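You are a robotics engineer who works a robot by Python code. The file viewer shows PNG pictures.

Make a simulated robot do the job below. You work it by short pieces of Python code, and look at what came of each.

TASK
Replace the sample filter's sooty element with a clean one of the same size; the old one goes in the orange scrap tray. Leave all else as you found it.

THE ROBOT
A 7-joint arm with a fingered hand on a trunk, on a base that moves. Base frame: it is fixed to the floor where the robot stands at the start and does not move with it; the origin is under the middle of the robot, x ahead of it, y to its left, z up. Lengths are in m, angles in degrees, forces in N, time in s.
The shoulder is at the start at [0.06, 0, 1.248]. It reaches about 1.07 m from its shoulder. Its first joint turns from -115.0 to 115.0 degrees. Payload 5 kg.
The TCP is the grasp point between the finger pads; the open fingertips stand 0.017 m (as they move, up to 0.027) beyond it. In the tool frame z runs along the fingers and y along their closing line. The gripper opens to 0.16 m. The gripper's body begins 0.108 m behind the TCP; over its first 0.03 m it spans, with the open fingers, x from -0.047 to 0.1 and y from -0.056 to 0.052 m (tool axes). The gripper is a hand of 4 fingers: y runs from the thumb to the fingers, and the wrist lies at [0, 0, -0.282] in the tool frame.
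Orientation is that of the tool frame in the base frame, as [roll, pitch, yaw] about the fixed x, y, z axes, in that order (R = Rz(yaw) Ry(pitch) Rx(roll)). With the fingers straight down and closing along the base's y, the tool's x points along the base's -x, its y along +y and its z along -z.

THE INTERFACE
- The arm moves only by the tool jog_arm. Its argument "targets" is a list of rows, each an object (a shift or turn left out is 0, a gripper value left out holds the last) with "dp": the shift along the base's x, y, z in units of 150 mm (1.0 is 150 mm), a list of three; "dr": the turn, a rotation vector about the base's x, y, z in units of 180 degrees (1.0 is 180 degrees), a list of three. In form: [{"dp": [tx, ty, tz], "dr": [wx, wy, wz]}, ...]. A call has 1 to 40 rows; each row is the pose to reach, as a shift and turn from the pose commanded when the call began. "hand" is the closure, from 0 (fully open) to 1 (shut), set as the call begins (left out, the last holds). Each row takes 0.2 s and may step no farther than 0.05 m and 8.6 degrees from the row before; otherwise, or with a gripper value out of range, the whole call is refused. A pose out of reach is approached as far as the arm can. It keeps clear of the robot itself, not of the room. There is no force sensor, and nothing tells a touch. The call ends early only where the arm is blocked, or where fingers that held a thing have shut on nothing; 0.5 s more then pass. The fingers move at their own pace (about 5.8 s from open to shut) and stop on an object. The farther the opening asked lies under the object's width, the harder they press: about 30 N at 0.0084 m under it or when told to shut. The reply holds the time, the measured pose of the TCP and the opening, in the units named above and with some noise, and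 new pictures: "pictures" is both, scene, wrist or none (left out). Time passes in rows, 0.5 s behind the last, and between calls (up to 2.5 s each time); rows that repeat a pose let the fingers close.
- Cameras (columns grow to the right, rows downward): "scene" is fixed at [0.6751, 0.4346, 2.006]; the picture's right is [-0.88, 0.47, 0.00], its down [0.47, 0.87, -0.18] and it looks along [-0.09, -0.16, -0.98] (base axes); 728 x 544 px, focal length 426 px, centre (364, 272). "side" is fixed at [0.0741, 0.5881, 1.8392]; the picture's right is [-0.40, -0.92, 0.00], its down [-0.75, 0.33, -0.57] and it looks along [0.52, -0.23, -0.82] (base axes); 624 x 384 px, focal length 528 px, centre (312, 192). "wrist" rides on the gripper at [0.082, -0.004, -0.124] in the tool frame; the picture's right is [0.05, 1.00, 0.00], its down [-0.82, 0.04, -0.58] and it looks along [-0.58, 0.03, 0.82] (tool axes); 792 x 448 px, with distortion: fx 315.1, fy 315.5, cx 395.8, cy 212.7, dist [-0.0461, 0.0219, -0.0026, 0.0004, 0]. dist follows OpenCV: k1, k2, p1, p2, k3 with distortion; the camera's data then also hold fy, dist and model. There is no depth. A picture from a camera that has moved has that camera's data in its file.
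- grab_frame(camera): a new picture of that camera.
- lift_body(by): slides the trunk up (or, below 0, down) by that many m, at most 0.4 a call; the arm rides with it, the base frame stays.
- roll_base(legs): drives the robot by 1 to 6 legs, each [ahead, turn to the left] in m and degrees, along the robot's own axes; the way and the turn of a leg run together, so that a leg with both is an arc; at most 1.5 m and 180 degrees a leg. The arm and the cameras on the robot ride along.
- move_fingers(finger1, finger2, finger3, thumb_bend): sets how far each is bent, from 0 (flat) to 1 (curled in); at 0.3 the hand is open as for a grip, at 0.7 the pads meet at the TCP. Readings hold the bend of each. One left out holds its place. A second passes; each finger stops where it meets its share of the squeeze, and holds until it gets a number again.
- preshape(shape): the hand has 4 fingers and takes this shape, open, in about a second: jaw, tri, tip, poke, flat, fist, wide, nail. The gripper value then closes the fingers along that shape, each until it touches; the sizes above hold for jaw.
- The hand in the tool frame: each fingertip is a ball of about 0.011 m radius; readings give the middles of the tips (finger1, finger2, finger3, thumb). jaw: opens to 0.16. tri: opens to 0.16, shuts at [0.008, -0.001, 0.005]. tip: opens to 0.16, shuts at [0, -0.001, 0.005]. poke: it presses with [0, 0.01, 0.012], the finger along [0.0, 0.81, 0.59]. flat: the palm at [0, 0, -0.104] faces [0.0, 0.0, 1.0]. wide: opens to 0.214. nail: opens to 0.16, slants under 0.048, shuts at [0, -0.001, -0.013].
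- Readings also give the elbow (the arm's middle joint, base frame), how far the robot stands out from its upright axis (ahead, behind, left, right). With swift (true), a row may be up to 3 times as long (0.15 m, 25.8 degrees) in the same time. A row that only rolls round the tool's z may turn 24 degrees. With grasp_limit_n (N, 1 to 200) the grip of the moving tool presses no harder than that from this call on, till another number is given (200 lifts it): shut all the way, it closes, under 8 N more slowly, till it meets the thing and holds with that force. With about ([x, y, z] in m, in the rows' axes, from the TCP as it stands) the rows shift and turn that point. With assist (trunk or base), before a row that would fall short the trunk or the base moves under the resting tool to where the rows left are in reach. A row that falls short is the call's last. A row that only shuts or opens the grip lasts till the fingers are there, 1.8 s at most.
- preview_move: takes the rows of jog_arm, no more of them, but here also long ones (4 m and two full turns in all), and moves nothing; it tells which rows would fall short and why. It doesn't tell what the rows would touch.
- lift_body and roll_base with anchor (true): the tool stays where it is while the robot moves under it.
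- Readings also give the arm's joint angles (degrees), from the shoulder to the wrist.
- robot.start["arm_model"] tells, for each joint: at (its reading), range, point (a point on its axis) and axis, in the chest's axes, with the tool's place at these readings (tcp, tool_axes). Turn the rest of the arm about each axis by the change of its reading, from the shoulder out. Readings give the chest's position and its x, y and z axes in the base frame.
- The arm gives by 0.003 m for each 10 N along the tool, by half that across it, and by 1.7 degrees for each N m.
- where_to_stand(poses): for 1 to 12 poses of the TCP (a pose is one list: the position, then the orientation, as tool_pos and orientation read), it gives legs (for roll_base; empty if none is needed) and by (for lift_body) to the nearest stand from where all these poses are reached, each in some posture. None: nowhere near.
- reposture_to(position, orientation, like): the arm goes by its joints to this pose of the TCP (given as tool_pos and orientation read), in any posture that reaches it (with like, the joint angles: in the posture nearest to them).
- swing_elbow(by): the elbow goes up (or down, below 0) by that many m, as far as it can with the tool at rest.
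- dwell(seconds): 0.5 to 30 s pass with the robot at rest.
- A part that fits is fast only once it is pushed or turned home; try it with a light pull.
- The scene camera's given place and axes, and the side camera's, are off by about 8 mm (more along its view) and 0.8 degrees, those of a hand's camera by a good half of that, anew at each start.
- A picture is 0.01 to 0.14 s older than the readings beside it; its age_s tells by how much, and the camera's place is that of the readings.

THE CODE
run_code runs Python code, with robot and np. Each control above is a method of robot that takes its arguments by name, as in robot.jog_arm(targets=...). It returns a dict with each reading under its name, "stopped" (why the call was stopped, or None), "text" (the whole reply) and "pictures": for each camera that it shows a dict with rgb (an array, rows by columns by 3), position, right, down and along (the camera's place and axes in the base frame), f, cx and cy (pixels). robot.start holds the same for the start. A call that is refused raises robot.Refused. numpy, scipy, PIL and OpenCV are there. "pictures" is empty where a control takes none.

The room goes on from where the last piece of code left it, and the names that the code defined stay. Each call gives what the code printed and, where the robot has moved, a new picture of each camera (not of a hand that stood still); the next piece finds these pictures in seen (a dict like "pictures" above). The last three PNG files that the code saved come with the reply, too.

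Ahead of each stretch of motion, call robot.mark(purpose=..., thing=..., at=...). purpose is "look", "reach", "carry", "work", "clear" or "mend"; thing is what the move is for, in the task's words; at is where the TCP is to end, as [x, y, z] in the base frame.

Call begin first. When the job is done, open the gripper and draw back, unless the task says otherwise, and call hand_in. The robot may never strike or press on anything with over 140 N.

Request:
begin()

```text
The code runs in /workdir/runs/start0.
time: 0.0
tool_pos: [0.494, -0.1825, 1.1769]
orientation: [179.9, 0.1, 180.0]
opening: 0.16
shape: jaw
bend: [0.3, 0.3, 0.3, 0.3]
fingertips: [[0.0299, 0.0903, 0.0067], [-0.0001, 0.0896, 0.0077], [-0.0297, 0.0898, 0.0072], [0.0005, -0.0918, 0.0043]]
joint angles: [1.3, 11.7, -24.2, 109.2, -14.0, 70.8, -137.4]
elbow: [0.1741, -0.0205, 1.6221]
trunk travel left (down, up): [-0.857, 0.133]
robot x, y, heading: [-0.0021, -0.0001, -0.1]
stands out: [0.561, 0.302, 0.345, 0.345]
chest position: [0.0009, -0.0001, 1.2489]
chest axes: [[1.0, 0.0, 0.0], [0.0, 1.0, 0.0], [0.0, 0.0, 1.0]]
at 0 s; pictures: scene, wrist, side
```

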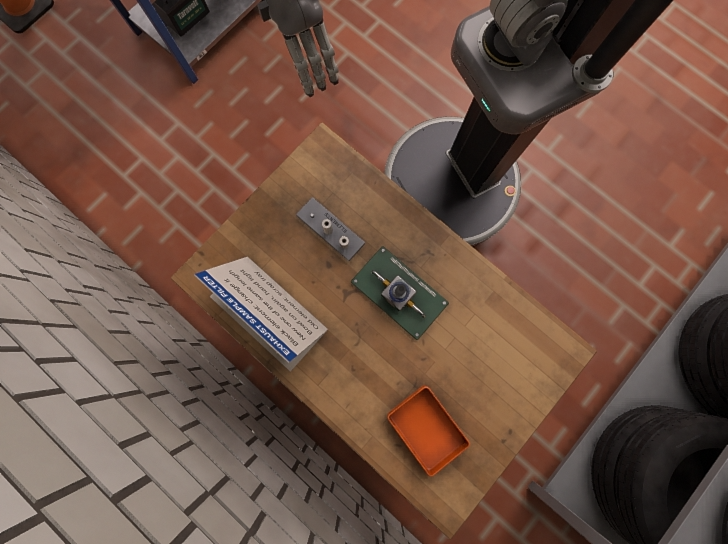

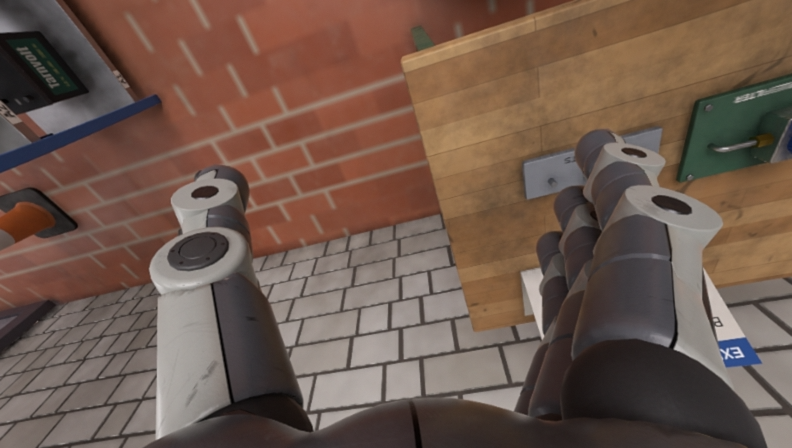

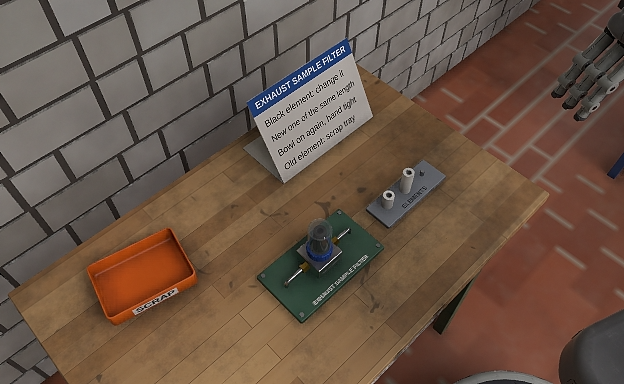

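```python
from PIL import Image
import cv2
print(robot.start.keys())
print(robot.start['arm_model'])
P=robot.start['pictures']
for k,v in P.items():
    print(k,{a:b for a,b in v.items() if a!='rgb'})
def crop(p,box,s,name):
    im=Image.fromarray(p['rgb'] if isinstance(p,dict) else p).crop(box)
    im=im.resize((im.width*s,im.height*s),Image.BICUBIC); im.save(name)
crop(P['side'],(250,140,460,330),5,'a.png')
crop(P['scene'],(285,185,465,350),6,'b.png')
```

```text
dict_keys(['stopped', 'text', 'time', 'tool_pos', 'orientation', 'opening', 'shape', 'bend', 'fingertips', 'joint angles', 'elbow', 'trunk travel left (down, up)', 'robot x, y, heading', 'stands out', 'chest position', 'chest axes', 'pictures', 'arm_model'])
{'at': [1.27, 11.73, -24.24, 109.21, -14.03, 70.77, -137.37], 'range': [[-112.0, 112.0], [-18.0, 155.0], [-147.0, 147.0], [2.0, 147.0], [-164.0, 164.0], [-164.0, 164.0], [-172.0, 172.0]], 'point': [[0.06, 0.0, -0.0999], [0.0599, 0.0, 0.0001], [0.0835, -0.0006, 0.1137], [0.1735, -0.0188, 0.3715], [0.2891, -0.0755, 0.3432], [0.4943, -0.1837, 0.2102], [0.4943, -0.1837, 0.1402]], 'axis': [[0.0, 0.0, -1.0], [0.0221, 0.9998, 0.0], [0.2032, -0.0045, 0.9791], [0.4221, 0.9027, -0.0834], [0.7674, -0.4048, -0.4972], [0.6371, 0.5865, -0.5001], [0.0, 0.0001, -1.0]], 'slides': [False, False, False, False, False, False, False], 'tcp': [0.4943, -0.1837, -0.0715], 'tool_axes': [[-1.0, -0.0001, 0.0], [-0.0001, 1.0, 0.0001], [0.0, 0.0001, -1.0]]}
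scene {'position': array([0.6751, 0.4346, 2.006 ]), 'right': array([-0.8804,  0.4742,  0.    ]), 'down': array([ 0.4662,  0.8655, -0.1831]), 'along': array([-0.0868, -0.1612, -0.9831]), 'f': 425.8, 'cx': 364.0, 'cy': 272.0, 'age_s': 0.13}
wrist {'position': array([ 0.4129, -0.1888,  1.2999]), 'right': array([-0.0514,  0.9987,  0.0014]), 'down': array([0.8157, 0.0412, 0.577 ]), 'along': array([ 0.5763,  0.0308, -0.8167]), 'f': 315.1, 'cx': 395.8, 'cy': 212.7, 'fy': 315.5, 'dist': array([-0.0461,  0.0219, -0.0026,  0.0004,  0.    ]), 'model': 'radial', 'age_s': 0.043}
side {'position': array([0.0741, 0.5881, 1.8392]), 'right': array([-0.4009, -0.9161,  0.    ]), 'down': array([-0.7516,  0.3289, -0.5717]), 'along': array([ 0.5238, -0.2292, -0.8204]), 'f': 527.5, 'cx': 312.0, 'cy': 192.0, 'age_s': 0.127}
at 0 s; pictures: a.png, b.png
```

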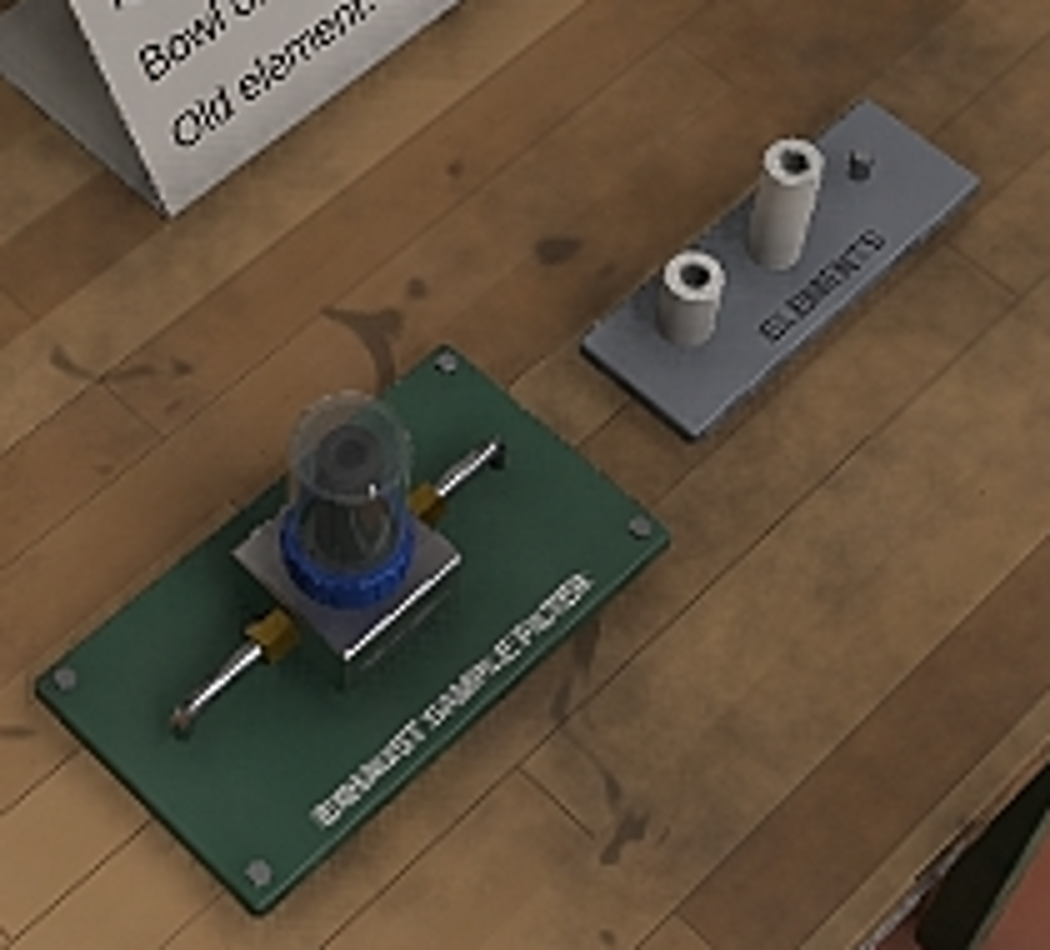

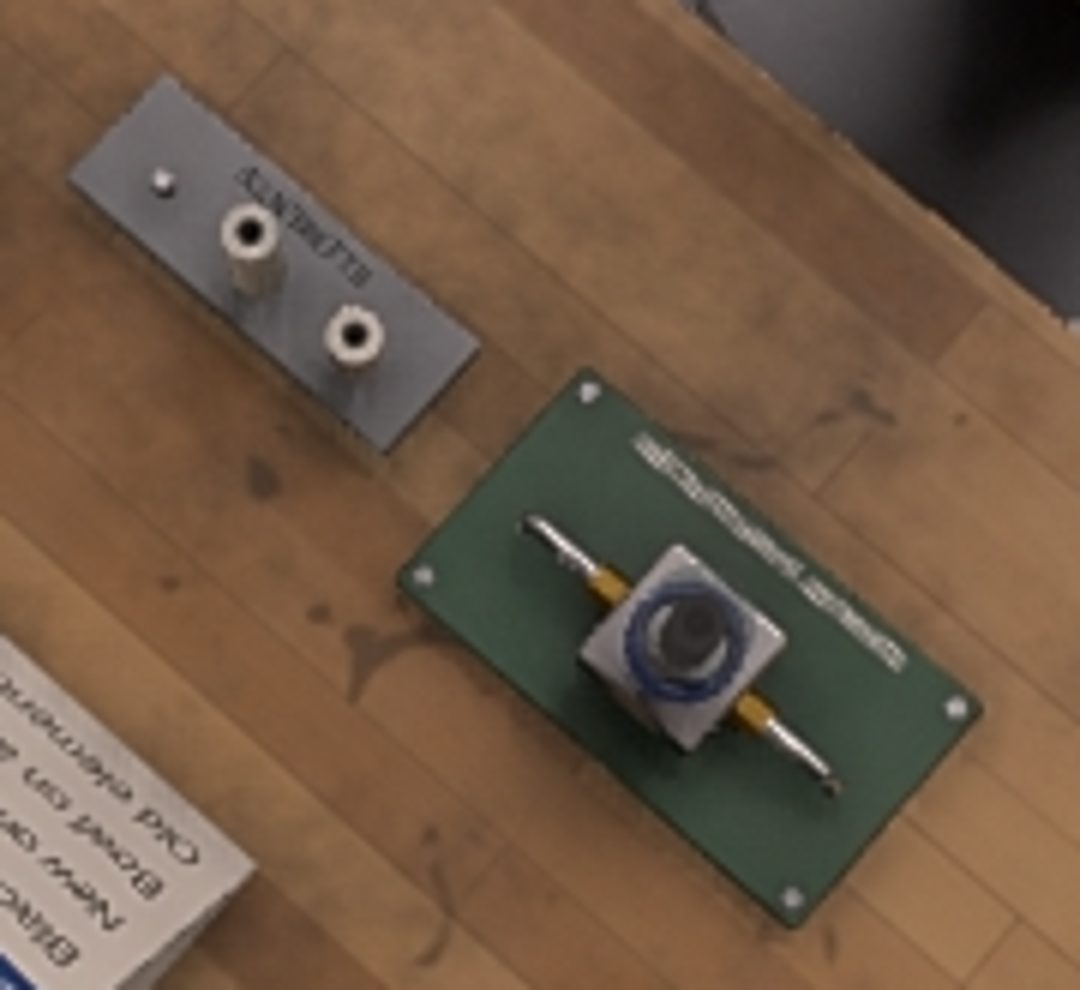

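```python
def avg(cam,n=10):
    L=[]
    for i in range(n):
        r=robot.grab_frame(camera=cam); p=r['pictures'][cam]; L.append(p['rgb'].astype(float))
    q=dict(p); q['rgb']=np.clip(np.mean(L,0),0,255).astype(np.uint8)
    return q
S0=avg('side',10); C0=avg('scene',10); W0=avg('wrist',6)
def crop(p,box,s,name,g=1.0):
    a=p['rgb'] if isinstance(p,dict) else p
    if g!=1: a=(255*(a/255.)**g).astype(np.uint8)
    im=Image.fromarray(a).crop(box)
    im=im.resize((im.width*s,im.height*s),Image.LANCZOS); im.save(name)
crop(S0,(275,205,365,295),12,'a.png',.7)
crop(C0,(365,260,435,330),14,'b.png',.7)
crop(S0,(360,150,450,235),12,'c.png',.8)
print(robot.grab_frame(camera='side')['text'])
```

```text
taken
at 0 s; pictures: a.png, b.png, c.png
```

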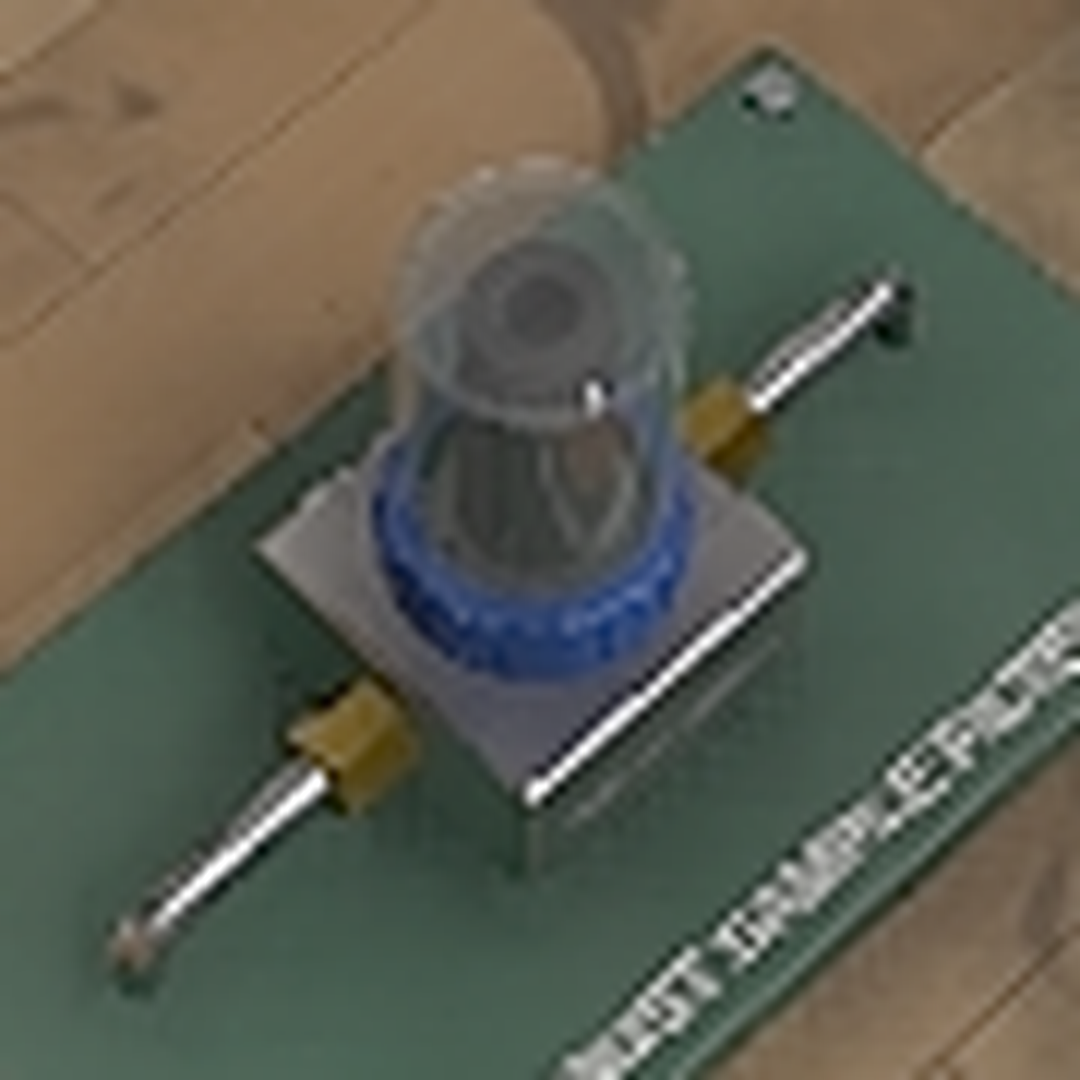

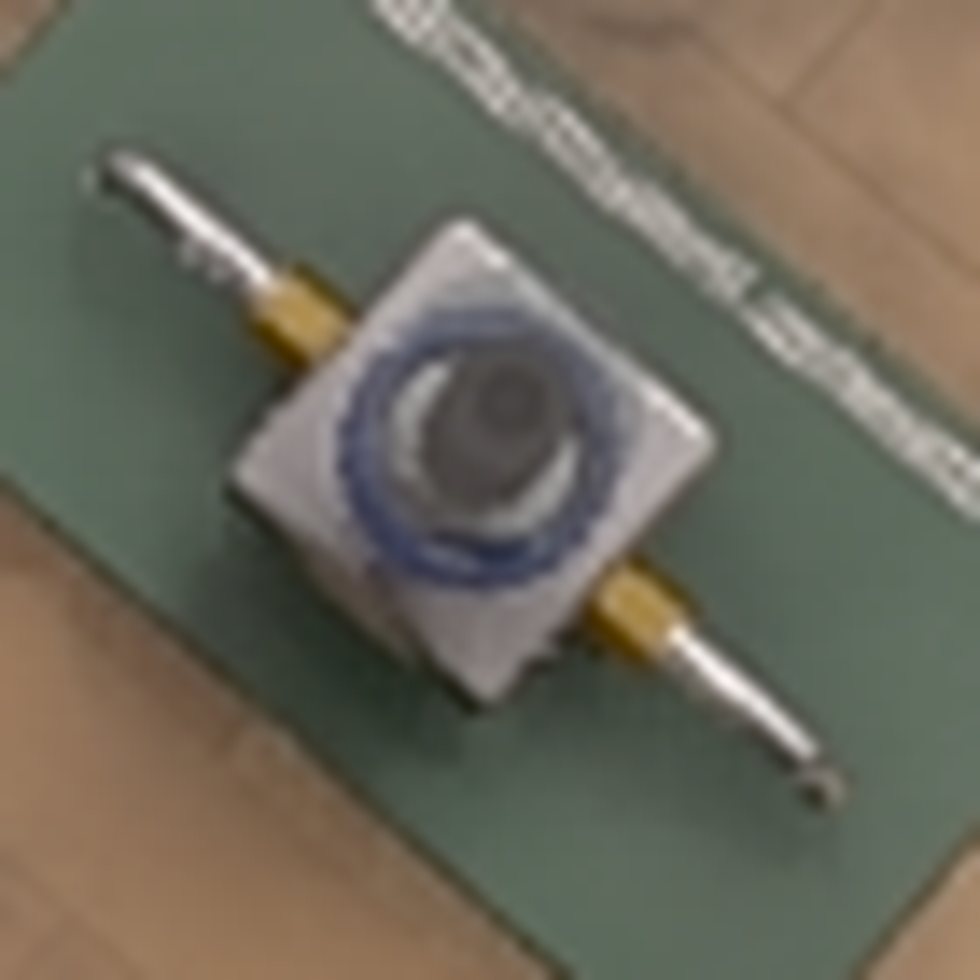

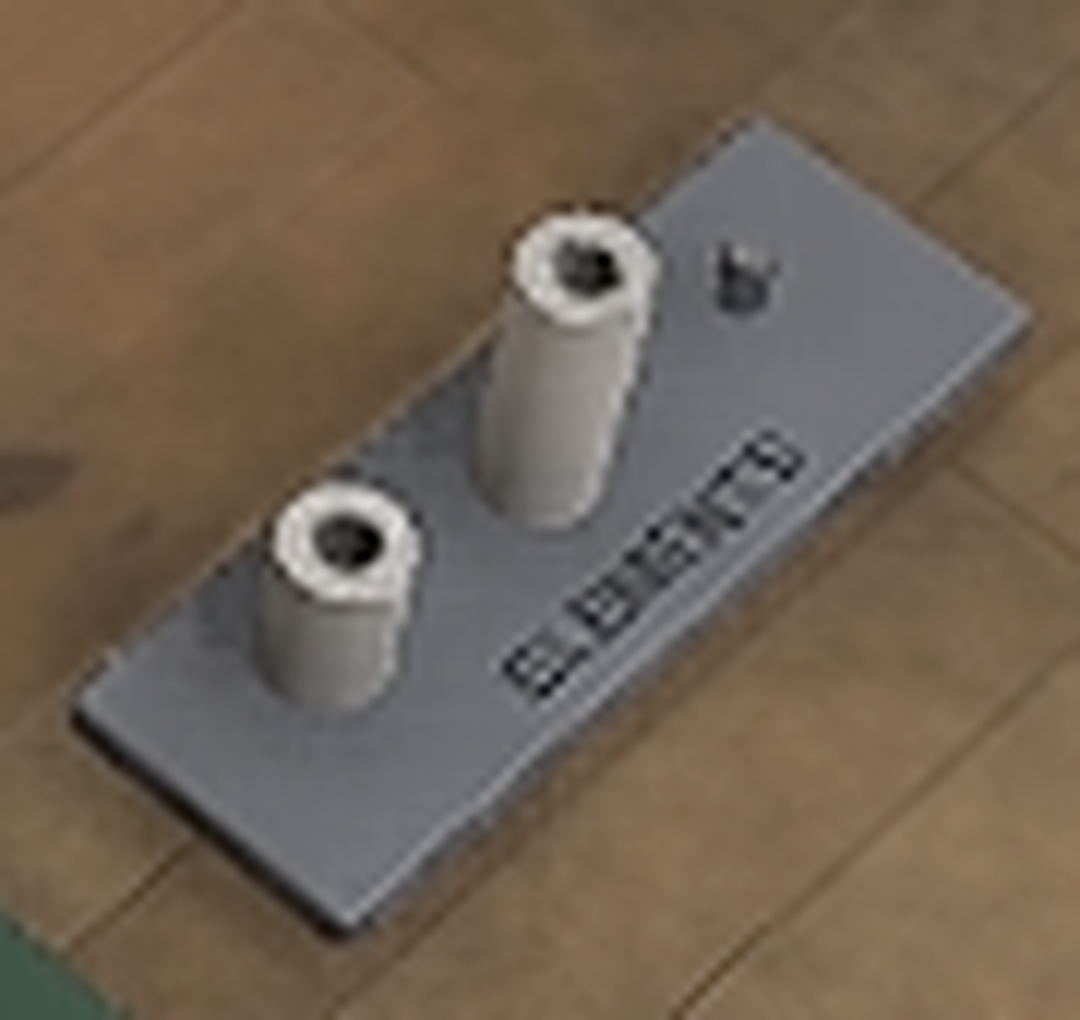

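```python
from scipy.spatial.transform import Rotation as Rot
from scipy.optimize import least_squares
np.set_printoptions(precision=4,suppress=True,linewidth=150)
def camR(p): return np.array([p['right'],p['down'],p['along']]).T
def ray(p,uv):
    fy=p.get('fy',p['f'])
    if 'dist' in p:
        K=np.array([[p['f'],0,p['cx']],[0,fy,p['cy']],[0,0,1]])
        x,y=cv2.undistortPoints(np.array([[uv]],float),K,np.array(p['dist'],float))[0,0]
    else: x,y=(uv[0]-p['cx'])/p['f'],(uv[1]-p['cy'])/fy
    d=camR(p)@np.array([x,y,1]); return np.array(p['position']),d/np.linalg.norm(d)
def proj(p,X):
    X=np.atleast_2d(X); c=(X-p['position'])@camR(p)
    x=c[:,0]/c[:,2];y=c[:,1]/c[:,2]
    if 'dist' in p:
        k1,k2,p1,p2,k3=p['dist']; r2=x*x+y*y; k=1+k1*r2+k2*r2*r2+k3*r2**3
        x,y=x*k+2*p1*x*y+p2*(r2+2*x*x), y*k+p1*(r2+2*y*y)+2*p2*x*y
    return np.c_[p['cx']+p['f']*x,p['cy']+p.get('fy',p['f'])*y].squeeze()
def tri(obs):
    A=np.zeros((3,3));b=np.zeros(3)
    for p,uv in obs:
        o,d=ray(p,uv);M=np.eye(3)-np.outer(d,d);A+=M;b+=M@o
    X=np.linalg.solve(A,b)
    return X,[np.round(proj(p,X)-uv,1) for p,uv in obs]
def onz(p,uv,z):
    o,d=ray(p,uv);return o+d*(z-o[2])/d[2]
sa=lambda x,y:(250+x/5,140+y/5); ca=lambda x,y:(285+x/6,185+y/6)
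sb=lambda x,y:(275+x/12,205+y/12); cb=lambda x,y:(365+x/14,260+y/14); sc=lambda x,y:(360+x/12,150+y/12)
pts={'scrFR':(sb(770,90),ca(423,575)),'scrNR':(sa(640,526),ca(589,391)),'scrNL':(sa(259,872),ca(957,708)),'scrFL':(sa(65,679),ca(792,897)),
'long':(sc(586,267),ca(250,231)),'short':(sc(348,542),ca(354,334)),'peg':(sc(748,260),ca(162,180)),
'rackFR':(sc(757,115),ca(68,180)),'rackNR':(sc(1033,312),ca(166,73)),'rackNL':(sc(345,922),ca(481,346)),'rackFL':(sc(78,702),ca(386,453)),
'blkNL':(sb(530,805),cb(722,440)),'blkNR':(sb(810,558),cb(462,212)),'blkFL':(sb(252,545),cb(487,708)),
'old':(sb(541,305),cb(510,398)),'bowltop':(sb(542,288),cb(512,385))}
for k,(a,b) in pts.items(): print(k,*tri([(S0,a),(C0,b)]))
print('table',tri([(S0,(548,194)),(C0,(321,123))]))
crop(W0,(500,50,792,220),4,'a.png',.8)
crop(S0,(75,215,210,335),8,'b.png',.8)
crop(C0,(375,375,485,485),8,'c.png',.8)
```

```text
scrFR [0.6108 0.2743 0.8813] [array([ 6.3, -1.5]), array([1.2, 5.1])]
scrNR [0.5056 0.2355 0.8822] [array([ 6.5, -1.6]), array([1.1, 5. ])]
scrNL [0.4306 0.4385 0.8806] [array([ 7.1, -1.5]), array([1.5, 5.1])]
scrFL [0.5356 0.4769 0.8809] [array([ 7.4, -1.5]), array([1.8, 5.5])]
long [0.6096 0.1146 0.9427] [array([ 5.9, -1.7]), array([1. , 4.9])]
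short [0.5892 0.1697 0.9155] [array([ 6. , -1.6]), array([1. , 4.9])]
peg [0.6305 0.0583 0.89  ] [array([ 5.8, -1.7]), array([1. , 4.9])]
rackFR [0.6677 0.0327 0.8776] [array([ 5.3, -1.6]), array([0.9, 4.6])]
rackNR [0.6049 0.0089 0.8786] [array([ 5.7, -1.7]), array([0.9, 4.8])]
rackNL [0.538  0.1926 0.878 ] [array([ 6.1, -1.5]), array([1. , 4.8])]
rackFL [0.5989 0.2153 0.8773] [array([ 5.7, -1.4]), array([1. , 4.6])]
blkNL [0.4858 0.3781 0.9096] [array([ 6.9, -1.5]), array([1.4, 5.1])]
blkNR [0.5078 0.3177 0.9114] [array([ 6.6, -1.5]), array([1.2, 5. ])]
blkFL [0.5481 0.4009 0.9089] [array([ 6.7, -1.4]), array([1.5, 5.2])]
old [0.5283 0.3589 0.9892] [array([ 6.8, -1.5]), array([1.4, 5.3])]
bowltop [0.5279 0.3583 0.9949] [array([ 7.2, -1.6]), array([1.5, 5.6])]
table (array([ 0.4797, -0.1886,  0.8594]), [array([ 6.5, -2.1]), array([0.7, 5.1])])
at 0 s; pictures: a.png, b.png, c.png
```

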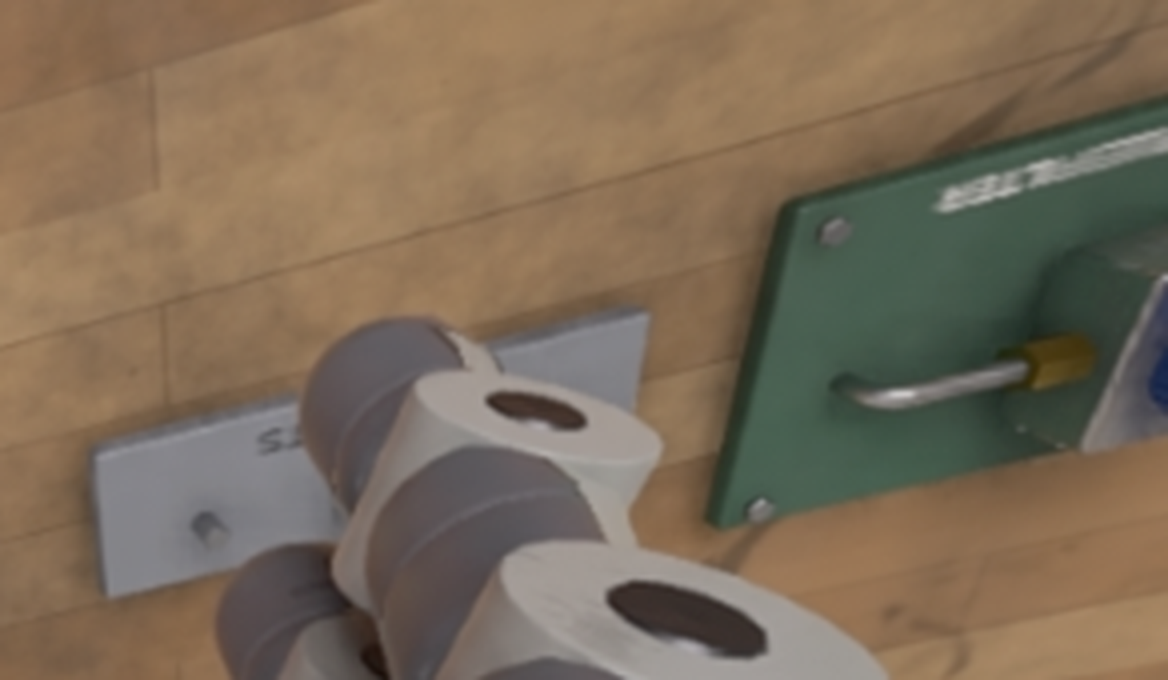

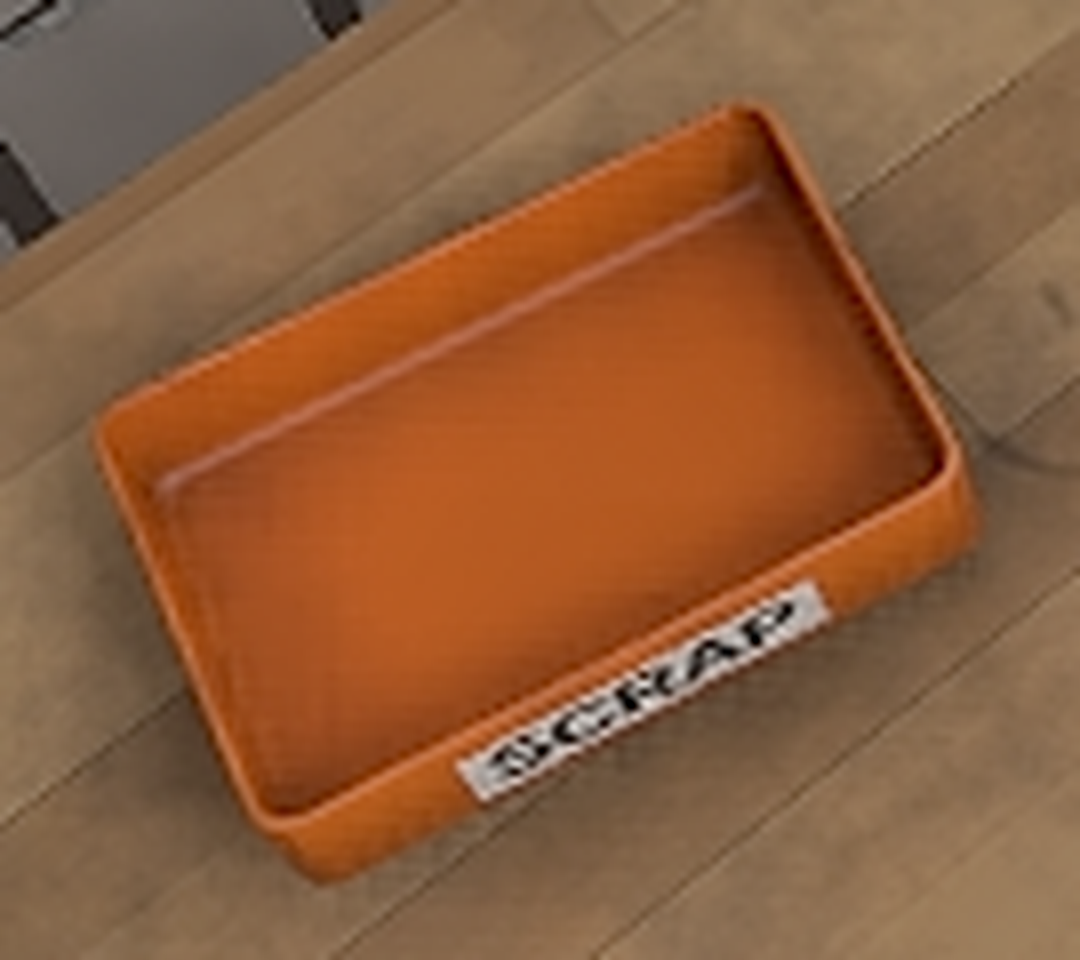

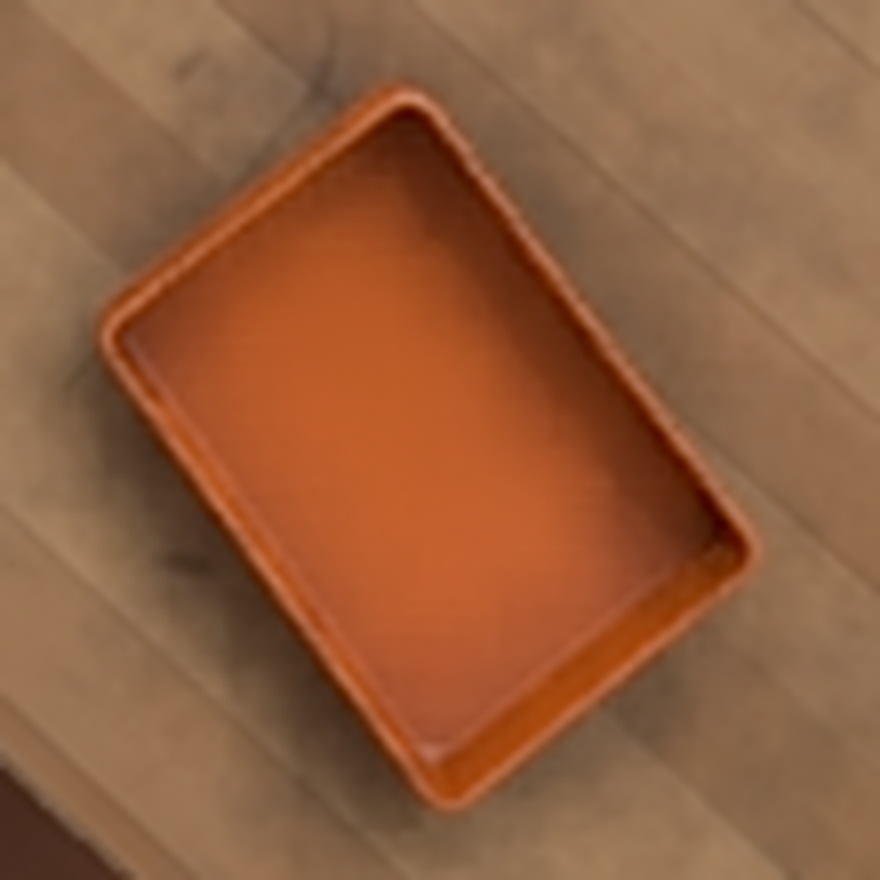

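```python
def avg(cam,n=10):
    L=[];ps=[]
    for i in range(n):
        r=robot.grab_frame(camera=cam); p=r['pictures'][cam]; L.append(p['rgb'].astype(float)); ps.append(p)
    q=dict(p); q['rgb']=np.clip(np.mean(L,0),0,255).astype(np.uint8)
    for k in ['position','right','down','along']: q[k]=np.mean([a[k] for a in ps],0)
    q['sd']=np.std([a['position'] for a in ps],0); q['cam']=cam
    return q
W0=avg('wrist',8); print(W0['sd'],W0['position'])
S0['cam']='side';C0['cam']='scene'
print(robot.grab_frame(camera='wrist').keys())
crop(C0,(250,0,370,120),8,'a.png',.7)
crop(S0,(530,20,624,130),8,'b.png',.7)
crop(W0,(0,0,792,448),2,'c.png',.8)
Rt=Rot.from_euler('xyz',robot.start['orientation'],degrees=True).as_matrix()
T=np.array(robot.start['tool_pos'])+np.array(robot.start['fingertips'])@Rt.T
print(T); print((proj(C0,T)-[250,0])*8); print((proj(S0,T)-[530,20])*8); print(proj(W0,T)*2)
```

```text
[0. 0. 0.] [ 0.4129 -0.1888  1.2999]
dict_keys(['stopped', 'text', 'taken', 'pictures'])
[[ 0.4641 -0.0922  1.1703]
 [ 0.4941 -0.0929  1.1694]
 [ 0.5237 -0.0927  1.1699]
 [ 0.4935 -0.2743  1.1724]]
[[676.0842 697.9248]
 [577.0091 745.4462]
 [479.7382 791.9089]
 [279.5784 218.7134]]
[[423.4339 751.6966]
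 [332.5196 661.5508]
 [245.3391 572.0197]
 [977.4048 423.4363]]
[[1211.6502  294.3054]
 [1155.5259  404.4118]
 [1116.1783  494.6863]
 [ 414.9668  377.2045]]
at 0 s; pictures: a.png, b.png, c.png
```

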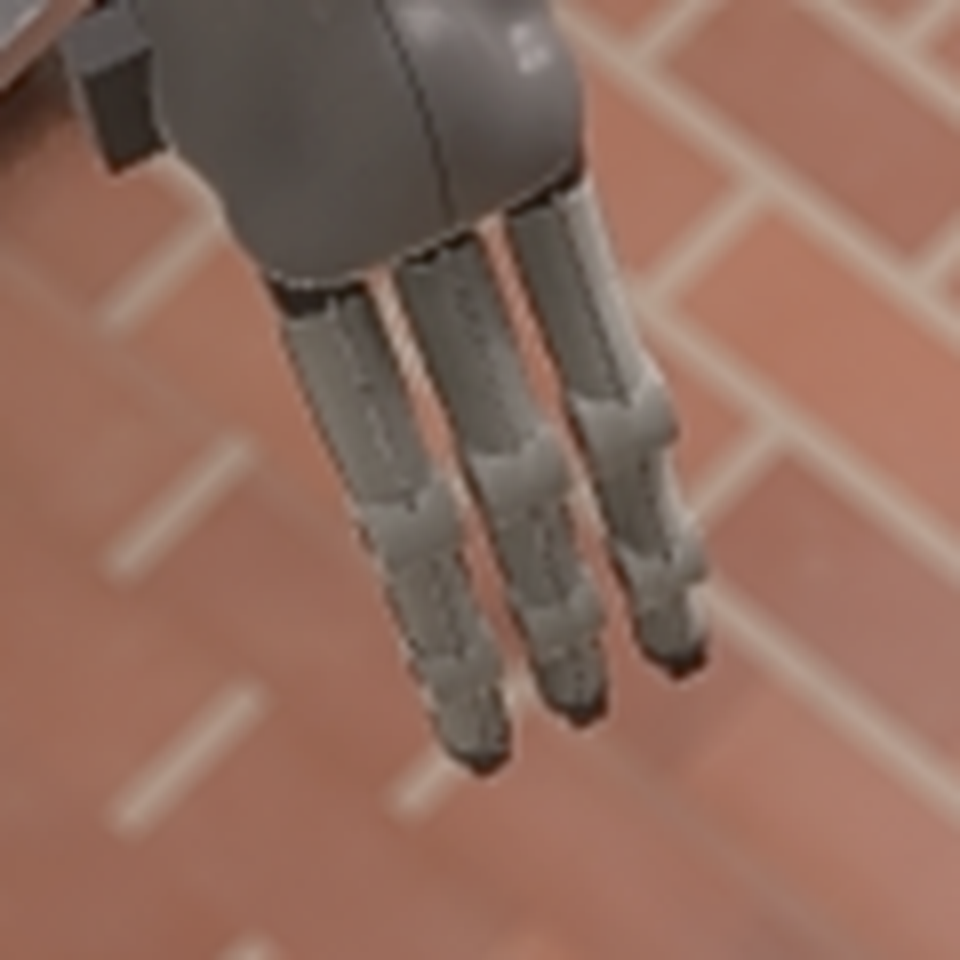

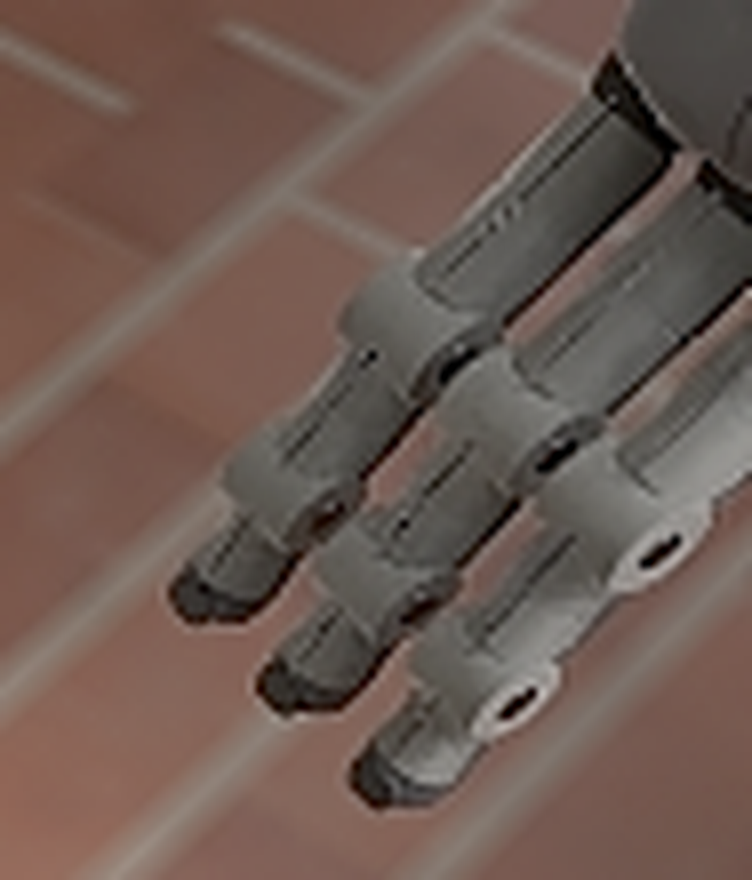

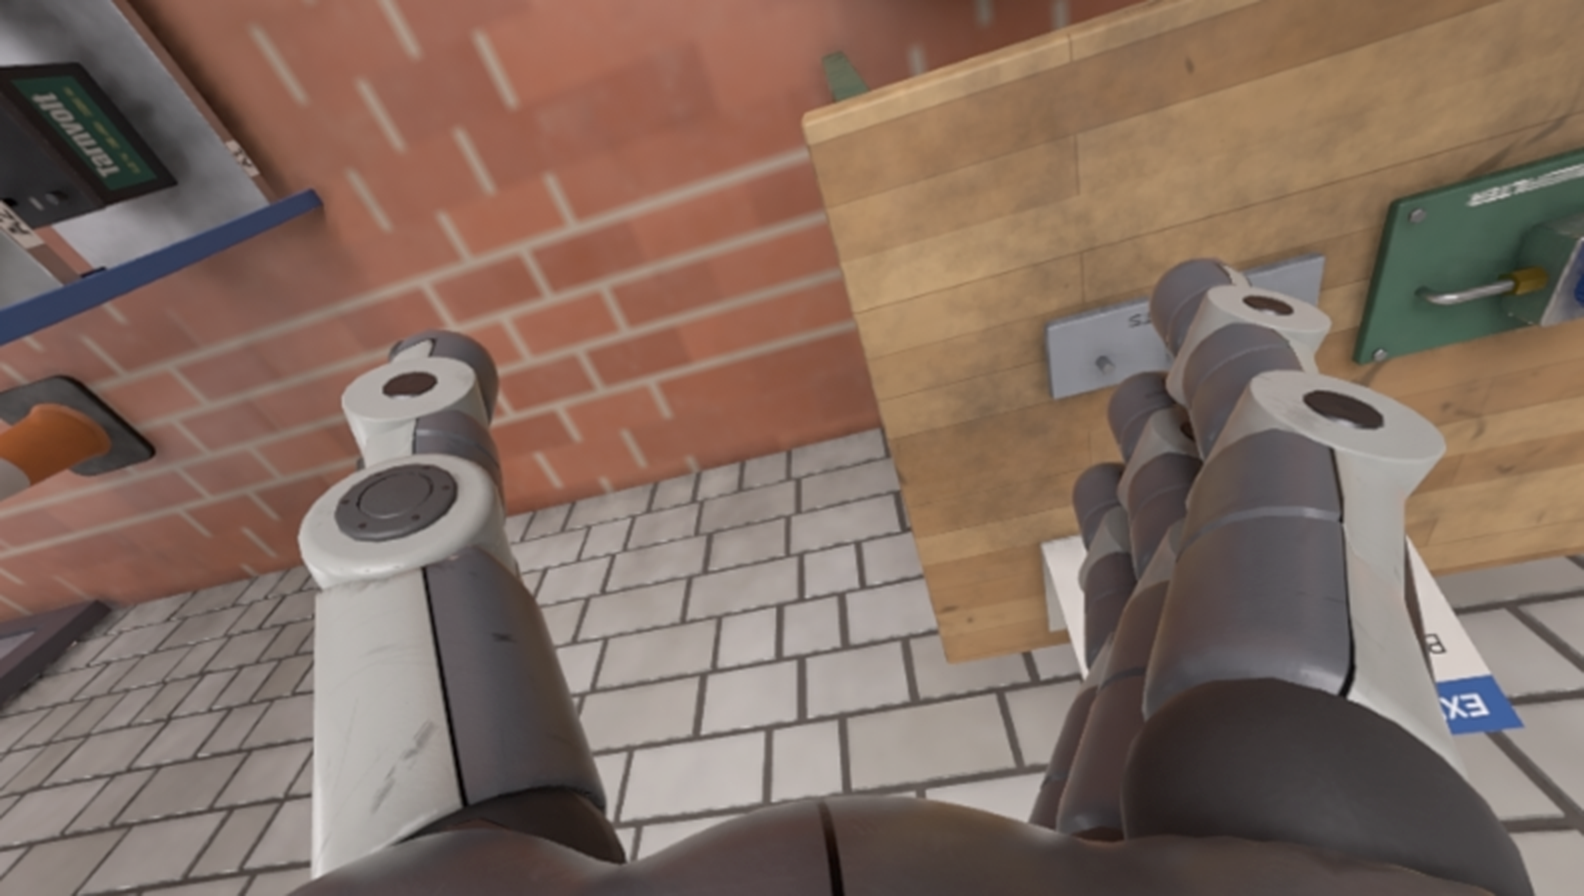

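```python
wa=lambda x,y:(500+x/4,50+y/4)
OBS={k:[(S0,a),(C0,b)] for k,(a,b) in pts.items() if k!='bowltop'}
for k,uv in {'scrNR':wa(835,231),'scrFR':wa(760,510),'peg':wa(216,537),'rackNR':wa(95,458),'rackFR':wa(107,598),'rackNL':wa(649,314)}.items(): OBS[k].append((W0,uv))
OBS['tabNR']=[(S0,(549,194)),(C0,(321.3,123)),(W0,(403.5,72))]
OBS['signTR']=[(S0,(347.5,38.5)),(C0,(194.5,273)),(W0,(761.5,363.5))]
OBS['signTL']=[(S0,(246,101)),(C0,(291,361.5))]
st=lambda x,y:(75+x/8,215+y/8); ct=lambda x,y:(375+x/8,375+y/8)
OBS['trFR']=[(S0,st(752,104)),(C0,ct(108,338))];OBS['trNR']=[(S0,st(955,468)),(C0,ct(410,97))]
OBS['trNL']=[(S0,st(272,822)),(C0,ct(757,552))];OBS['trFL']=[(S0,st(100,428)),(C0,ct(450,805))]
KNOWN=[]
for X,a,b,w in zip(T[:3],[(671,641),(572,687),(476,736)],[(400,762),(306,668),(218,580)],[0,0,0]):
    KNOWN+=[(C0,(250+a[0]/8,a[1]/8),X,1.0),(S0,(530+b[0]/8,20+b[1]/8),X,1.0)]
COR={'scene':np.zeros(6),'side':np.zeros(6),'wrist':np.zeros(6)}
def fix(p,c=None):
    c=COR[p['cam']] if c is None else c
    R=camR(p);q=dict(p);q['position']=p['position']+R@c[:3]
    R=R@Rot.from_rotvec(c[3:]).as_matrix();q['right'],q['down'],q['along']=R.T;return q
SAMEZ=[['scrFR','scrNR','scrNL','scrFL'],['rackFR','rackNR','rackNL','rackFL'],['trFR','trNR','trNL','trFL']]
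SIG={}
def ba(verbose=True):
    global PT
    names=list(OBS);cams=['scene','side','wrist']
    x0=np.r_[np.concatenate([COR[c] for c in cams]),np.concatenate([tri([(fix(p),uv) for p,uv in OBS[k]])[0] for k in names])]
    pr=np.r_[[.005,.005,.008],[np.radians(.5)]*3,[.005,.005,.008],[np.radians(.5)]*3,[.003,.003,.004],[np.radians(.3)]*3]
    def f(x):
        c=dict(zip(cams,x[:18].reshape(3,6)));X=dict(zip(names,x[18:].reshape(-1,3)));r=[x[:18]/pr];cache={}
        def g(p):
            if id(p) not in cache: cache[id(p)]=fix(p,c[p['cam']])
            return cache[id(p)]
        for k in names:
            for p,uv in OBS[k]: r.append((proj(g(p),X[k])-uv)/((.7 if p['cam']=='wrist' else .35)*SIG.get(k,1)))
        for p,uv,Y,s in KNOWN: r.append((proj(g(p),Y)-uv)/s)
        for G in SAMEZ:
            z=np.array([X[k][2] for k in G]);r.append((z-z.mean())/.0005)
        return np.concatenate(r)
    s=least_squares(f,x0,loss='soft_l1',f_scale=2,x_scale=.005)
    for c,v in zip(cams,s.x[:18].reshape(3,6)): COR[c]=v;print(c,v[:3],np.degrees(v[3:]))
    PT=dict(zip(names,s.x[18:].reshape(-1,3)));sd=np.sqrt(np.diag(np.linalg.inv(s.jac.T@s.jac)))[18:].reshape(-1,3)
    if verbose:
        for k,e in zip(names,sd): print(k,PT[k],'+-',np.round(e*1000,1),[tuple(np.round(proj(fix(p),PT[k])-uv,1).tolist()) for p,uv in OBS[k]])
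        print([tuple(np.round(proj(fix(p),Y)-uv,1).tolist()) for p,uv,Y,_ in KNOWN])
SIG.update(tabNR=3,signTR=2,signTL=2,old=2,peg=2)
ba()
```

```text
scene [ 0.0086 -0.0004 -0.0021] [-0.9202 -0.5146  0.1354]
side [0.0021 0.0006 0.0102] [ 0.1632  0.4086 -0.1627]
wrist [-0.0098 -0.0015 -0.0058] [ 0.6361 -0.1439  0.241 ]
scrFR [0.6169 0.2752 0.8743] +- [2.8 2.8 4.8] [(0.1, -0.3), (0.1, 0.2), (0.1, -0.6)]
scrNR [0.5113 0.2366 0.8745] +- [2.4 2.7 4.7] [(0.0, 0.1), (-0.1, 0.2), (-0.3, -0.4)]
scrNL [0.4363 0.4401 0.8743] +- [3.  3.5 4.8] [(-0.1, -0.1), (0.1, -0.1)]
scrFL [0.5416 0.4786 0.8742] +- [3.3 3.7 4.8] [(0.2, -0.2), (0.3, 0.2)]
long [0.6146 0.115  0.9358] +- [2.2 2.4 4.3] [(0.1, -0.0), (0.0, 0.2)]
short [0.5945 0.1702 0.9083] +- [2.4 2.5 4.6] [(0.1, -0.0), (0.0, 0.1)]
peg [0.6362 0.0579 0.8816] +- [2.7 2.8 5.1] [(0.1, 0.1), (0.0, 0.1), (-0.0, 0.3)]
rackFR [0.6739 0.0313 0.8687] +- [2.6 2.7 4.7] [(0.0, 0.1), (-0.1, -0.3), (0.8, 0.5)]
rackNR [0.611  0.0077 0.8689] +- [2.3 2.7 4.7] [(0.1, 0.2), (-0.2, 0.0), (0.3, 0.2)]
rackNL [0.5441 0.193  0.8691] +- [2.4 2.6 4.7] [(-0.1, 0.1), (-0.3, 0.0), (-0.2, -0.4)]
rackFL [0.6049 0.2154 0.8689] +- [2.7 2.7 4.7] [(-0.3, 0.1), (-0.1, -0.4)]
blkNL [0.4913 0.3795 0.9031] +- [2.8 3.1 4.8] [(0.0, -0.0), (0.0, 0.1)]
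blkNR [0.5131 0.319  0.9049] +- [2.6 2.9 4.7] [(0.0, -0.0), (0.0, 0.0)]
blkFL [0.5539 0.4021 0.9016] +- [2.9 3.3 4.8] [(0.0, -0.0), (0.0, 0.0)]
old [0.5329 0.3604 0.9838] +- [2.8 3.1 4.8] [(0.2, -0.0), (0.0, 0.2)]
tabNR [ 0.485  -0.1852  0.8582] +- [2.6 4.2 6.7] [(-0.9, -1.1), (-0.2, 0.1), (-0.6, -4.6)]
signTR [0.7983 0.2067 1.1795] +- [4.  3.6 3.9] [(-8.7, 0.2), (59.5, -1.5), (-4.6, 95.0)]
signTL [0.8341 0.3918 1.0554] +- [3.9 3.5 4.9] [(0.2, -0.0), (0.1, 0.2)]
trFR [0.7082 0.6208 0.8976] +- [4.1 4.7 5.4] [(-0.1, 0.1), (-0.1, -0.1)]
trNR [0.5883 0.6023 0.8975] +- [3.7 4.4 5.4] [(-0.1, -0.2), (0.2, -0.1)]
trNL [0.563  0.7718 0.8977] +- [4.2 5.6 5.4] [(0.2, 0.2), (-0.2, 0.3)]
trFL [0.6818 0.7904 0.8975] +- [4.6 5.9 5.4] [(-0.1, -0.1), (0.1, -0.1)]
[(-0.1, -0.2), (0.1, 0.1), (-0.1, 0.1), (0.5, 0.5), (-0.3, -0.1), (0.5, 0.2)]
at 0 s; pictures: none, as the robot has not moved
```

```python
OBS['signTL'].append(OBS['signTR'].pop())
OBS['tabNR'][2]=(W0,(403.5,71.5)); SIG['tabNR']=5
ba()
def Rdown(yaw): return Rot.from_euler('xyz',[180,0,180+yaw],degrees=True)
for yaw in (-120,-90,-45,0,45,90,135,170):
    r=robot.where_to_stand(poses=[[.527,.358,.97,180,0,180+yaw],[.527,.358,1.10,180,0,180+yaw],[.615,.115,.92,180,0,180+yaw],[.635,.697,.93,180,0,180+yaw]])
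    print(yaw,r['text'])
```

```text
scene [-0.0027  0.004  -0.0039] [-0.7056  0.1891  0.145 ]
side [0.0046 0.0007 0.0087] [0.2539 0.2355 0.0327]
wrist [-0.0021 -0.003  -0.0068] [ 0.0384  0.0357 -0.1231]
scrFR [0.6144 0.2779 0.8814] +- [2.6 2.7 3.9] [(0.0, -0.1), (0.3, 0.1), (-0.4, 0.0)]
scrNR [0.5096 0.2392 0.8814] +- [2.2 2.5 3.9] [(0.1, 0.0), (-0.1, 0.2), (0.1, 0.0)]
scrNL [0.4354 0.4419 0.8814] +- [2.9 3.4 3.9] [(-0.1, 0.0), (-0.0, -0.1)]
scrFL [0.5404 0.4801 0.8813] +- [3.1 3.6 3.9] [(0.2, -0.2), (0.2, 0.2)]
long [0.613  0.1177 0.9408] +- [2.1 2.2 3.7] [(0.1, -0.0), (0.0, 0.1)]
short [0.5928 0.1729 0.9141] +- [2.2 2.4 3.9] [(0.0, -0.0), (0.0, 0.1)]
peg [0.6332 0.0625 0.8899] +- [2.4 2.5 4.2] [(0.1, -0.1), (0.3, 0.1), (-0.4, 0.2)]
rackFR [0.6707 0.0362 0.8767] +- [2.3 2.3 3.8] [(-0.2, -0.0), (0.1, -0.3), (0.0, 0.2)]
rackNR [0.6083 0.0126 0.8768] +- [2.  2.2 3.8] [(0.0, 0.0), (-0.1, 0.1), (-0.1, -0.3)]
rackNL [0.542  0.1961 0.8767] +- [2.2 2.4 3.8] [(0.0, 0.0), (-0.2, 0.0), (0.2, -0.1)]
rackFL [0.6026 0.2185 0.8767] +- [2.4 2.5 3.8] [(-0.3, 0.0), (-0.0, -0.4)]
blkNL [0.4902 0.3814 0.9095] +- [2.7 3.1 4. ] [(0.0, -0.0), (0.0, 0.0)]
blkNR [0.5119 0.3211 0.9111] +- [2.5 2.8 4. ] [(0.0, -0.0), (0.0, 0.0)]
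blkFL [0.5527 0.4038 0.908 ] +- [2.8 3.2 4.1] [(-0.0, 0.0), (-0.0, -0.1)]
old [0.5323 0.3617 0.988 ] +- [2.7 3.  4.4] [(0.0, -0.0), (0.0, 0.1)]
tabNR [ 0.4834 -0.1781  0.8671] +- [3.4 4.6 8.3] [(-1.0, -1.8), (-0.2, 0.5), (-0.9, -6.1)]
signTR [0.9399 0.1096 1.0476] +- [4.  3.2 4.9] [(0.2, -0.0), (0.0, 0.2)]
signTL [0.8371 0.391  1.0528] +- [3.7 3.4 4. ] [(0.4, 1.0), (-1.3, 0.2), (1.1, 0.3)]
trFR [0.7069 0.6213 0.9046] +- [3.9 4.6 4.6] [(-0.1, 0.1), (-0.1, -0.1)]
trNR [0.5874 0.6031 0.9044] +- [3.5 4.3 4.5] [(-0.2, -0.2), (0.2, -0.2)]
trNL [0.5626 0.7721 0.9047] +- [4.1 5.4 4.6] [(0.1, 0.2), (-0.2, 0.2)]
trFL [0.6812 0.7903 0.9045] +- [4.4 5.6 4.6] [(-0.0, -0.1), (0.1, -0.0)]
[(-0.1, -0.2), (-0.1, -0.0), (-0.1, 0.0), (0.2, 0.4), (-0.2, -0.2), (0.3, 0.2)]
-120 legs: [[0.0, 56.3], [0.2704, 0.0], [0.0, -56.3]]
by: 0.0
-90 legs: [[0.0, 56.3], [0.2704, 0.0], [0.0, -56.3]]
by: 0.0
-45 legs: [[0.0, 56.3], [0.2704, 0.0], [0.0, -56.3]]
by: 0.0
0 legs: [[0.0, 56.3], [0.2704, 0.0], [0.0, -56.3]]
by: 0.0
45 legs: [[0.0, 56.3], [0.2704, 0.0], [0.0, -56.3]]
by: 0.0
90 legs: [[0.0, 56.3], [0.2704, 0.0], [0.0, -56.3]]
by: 0.0
135 legs: [[0.0, 56.3], [0.2704, 0.0], [0.0, -56.3]]
by: 0.0
170 legs: [[0.0, 56.3], [0.2704, 0.0], [0.0, -56.3]]
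by: 0.0
at 0 s; pictures: scene, wrist, side
```

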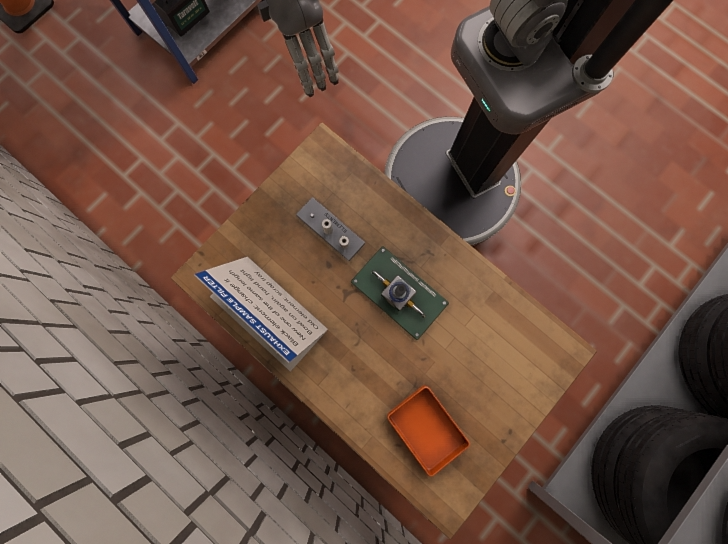

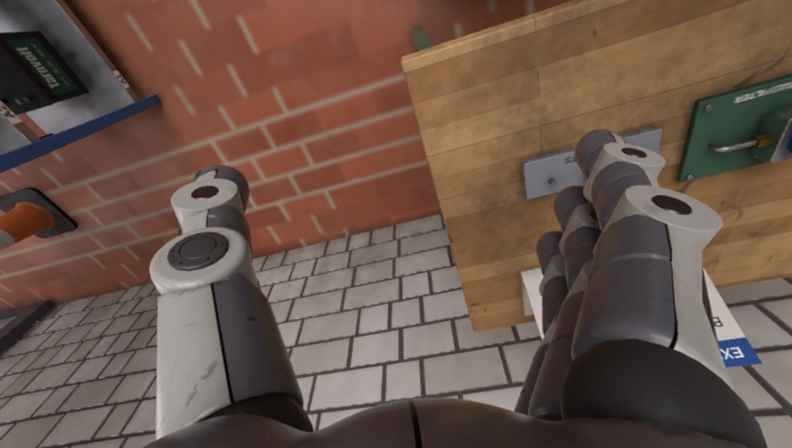

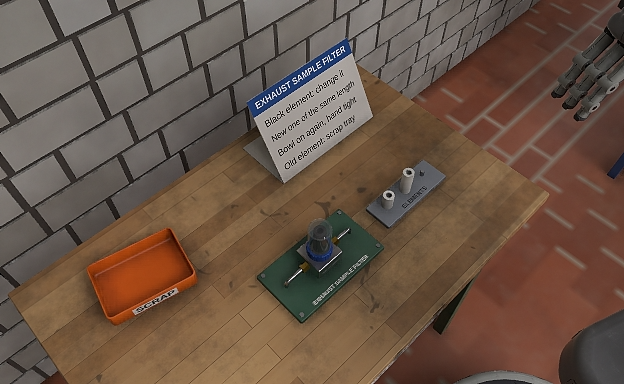

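```python
CMD={'p':np.array([.4943,-.1837,1.1769]),'R':Rdown(0),'yaw':0.}
LOG=[]
def mkrows(poses):
    return [{'dp':((np.array(p)-CMD['p'])/.15).tolist(),'dr':((R*CMD['R'].inv()).as_rotvec()/np.pi).tolist()} for p,R in poses]
def prev(poses):
    r=robot.preview_move(targets=mkrows(poses)); print(r['text']); return r
F=np.array([.5323,.362])
ap=[([.52,.0,1.16],Rdown(-45)),([.55,.18,1.12],Rdown(-100)),([*F,1.08],Rdown(-180)),([*F,1.03],Rdown(-220))]
r=prev(ap+[([*F,.966],Rdown(y)) for y in (-220,-230,-240,-250,-260,-270)])
print(r.keys())
r=prev(ap+[([*F,.966],Rdown(y)) for y in (-220,-150,-90,0,45,60,70,80,90,100,110,120)])
```

```text
would fall short: row 4, 5 (row 4: joint 7 at its end (1 is at the shoulder); short by 0.002 m and 6.0 degrees; another posture of the arm reaches the last pose; with assist the robot looks for a place from which the rows are in reach)
fingertips at the last pose, as now bent (base frame): [[0.442, 0.332, 0.959], [0.442, 0.362, 0.959], [0.442, 0.392, 0.959], [0.624, 0.362, 0.962]]
dict_keys(['stopped', 'text', 'would fall short', 'fingertips at the last pose, as now bent (base frame)', 'pictures'])
would fall short: row 4, 5 (row 4: joint 7 at its end (1 is at the shoulder); short by 0.002 m and 6.0 degrees; another posture of the arm reaches the last pose; with assist the robot looks for a place from which the rows are in reach)
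fingertips at the last pose, as now bent (base frame): [[0.469, 0.291, 0.959], [0.454, 0.317, 0.959], [0.439, 0.343, 0.959], [0.612, 0.408, 0.962]]
at 0 s; pictures: scene, wrist, side
```

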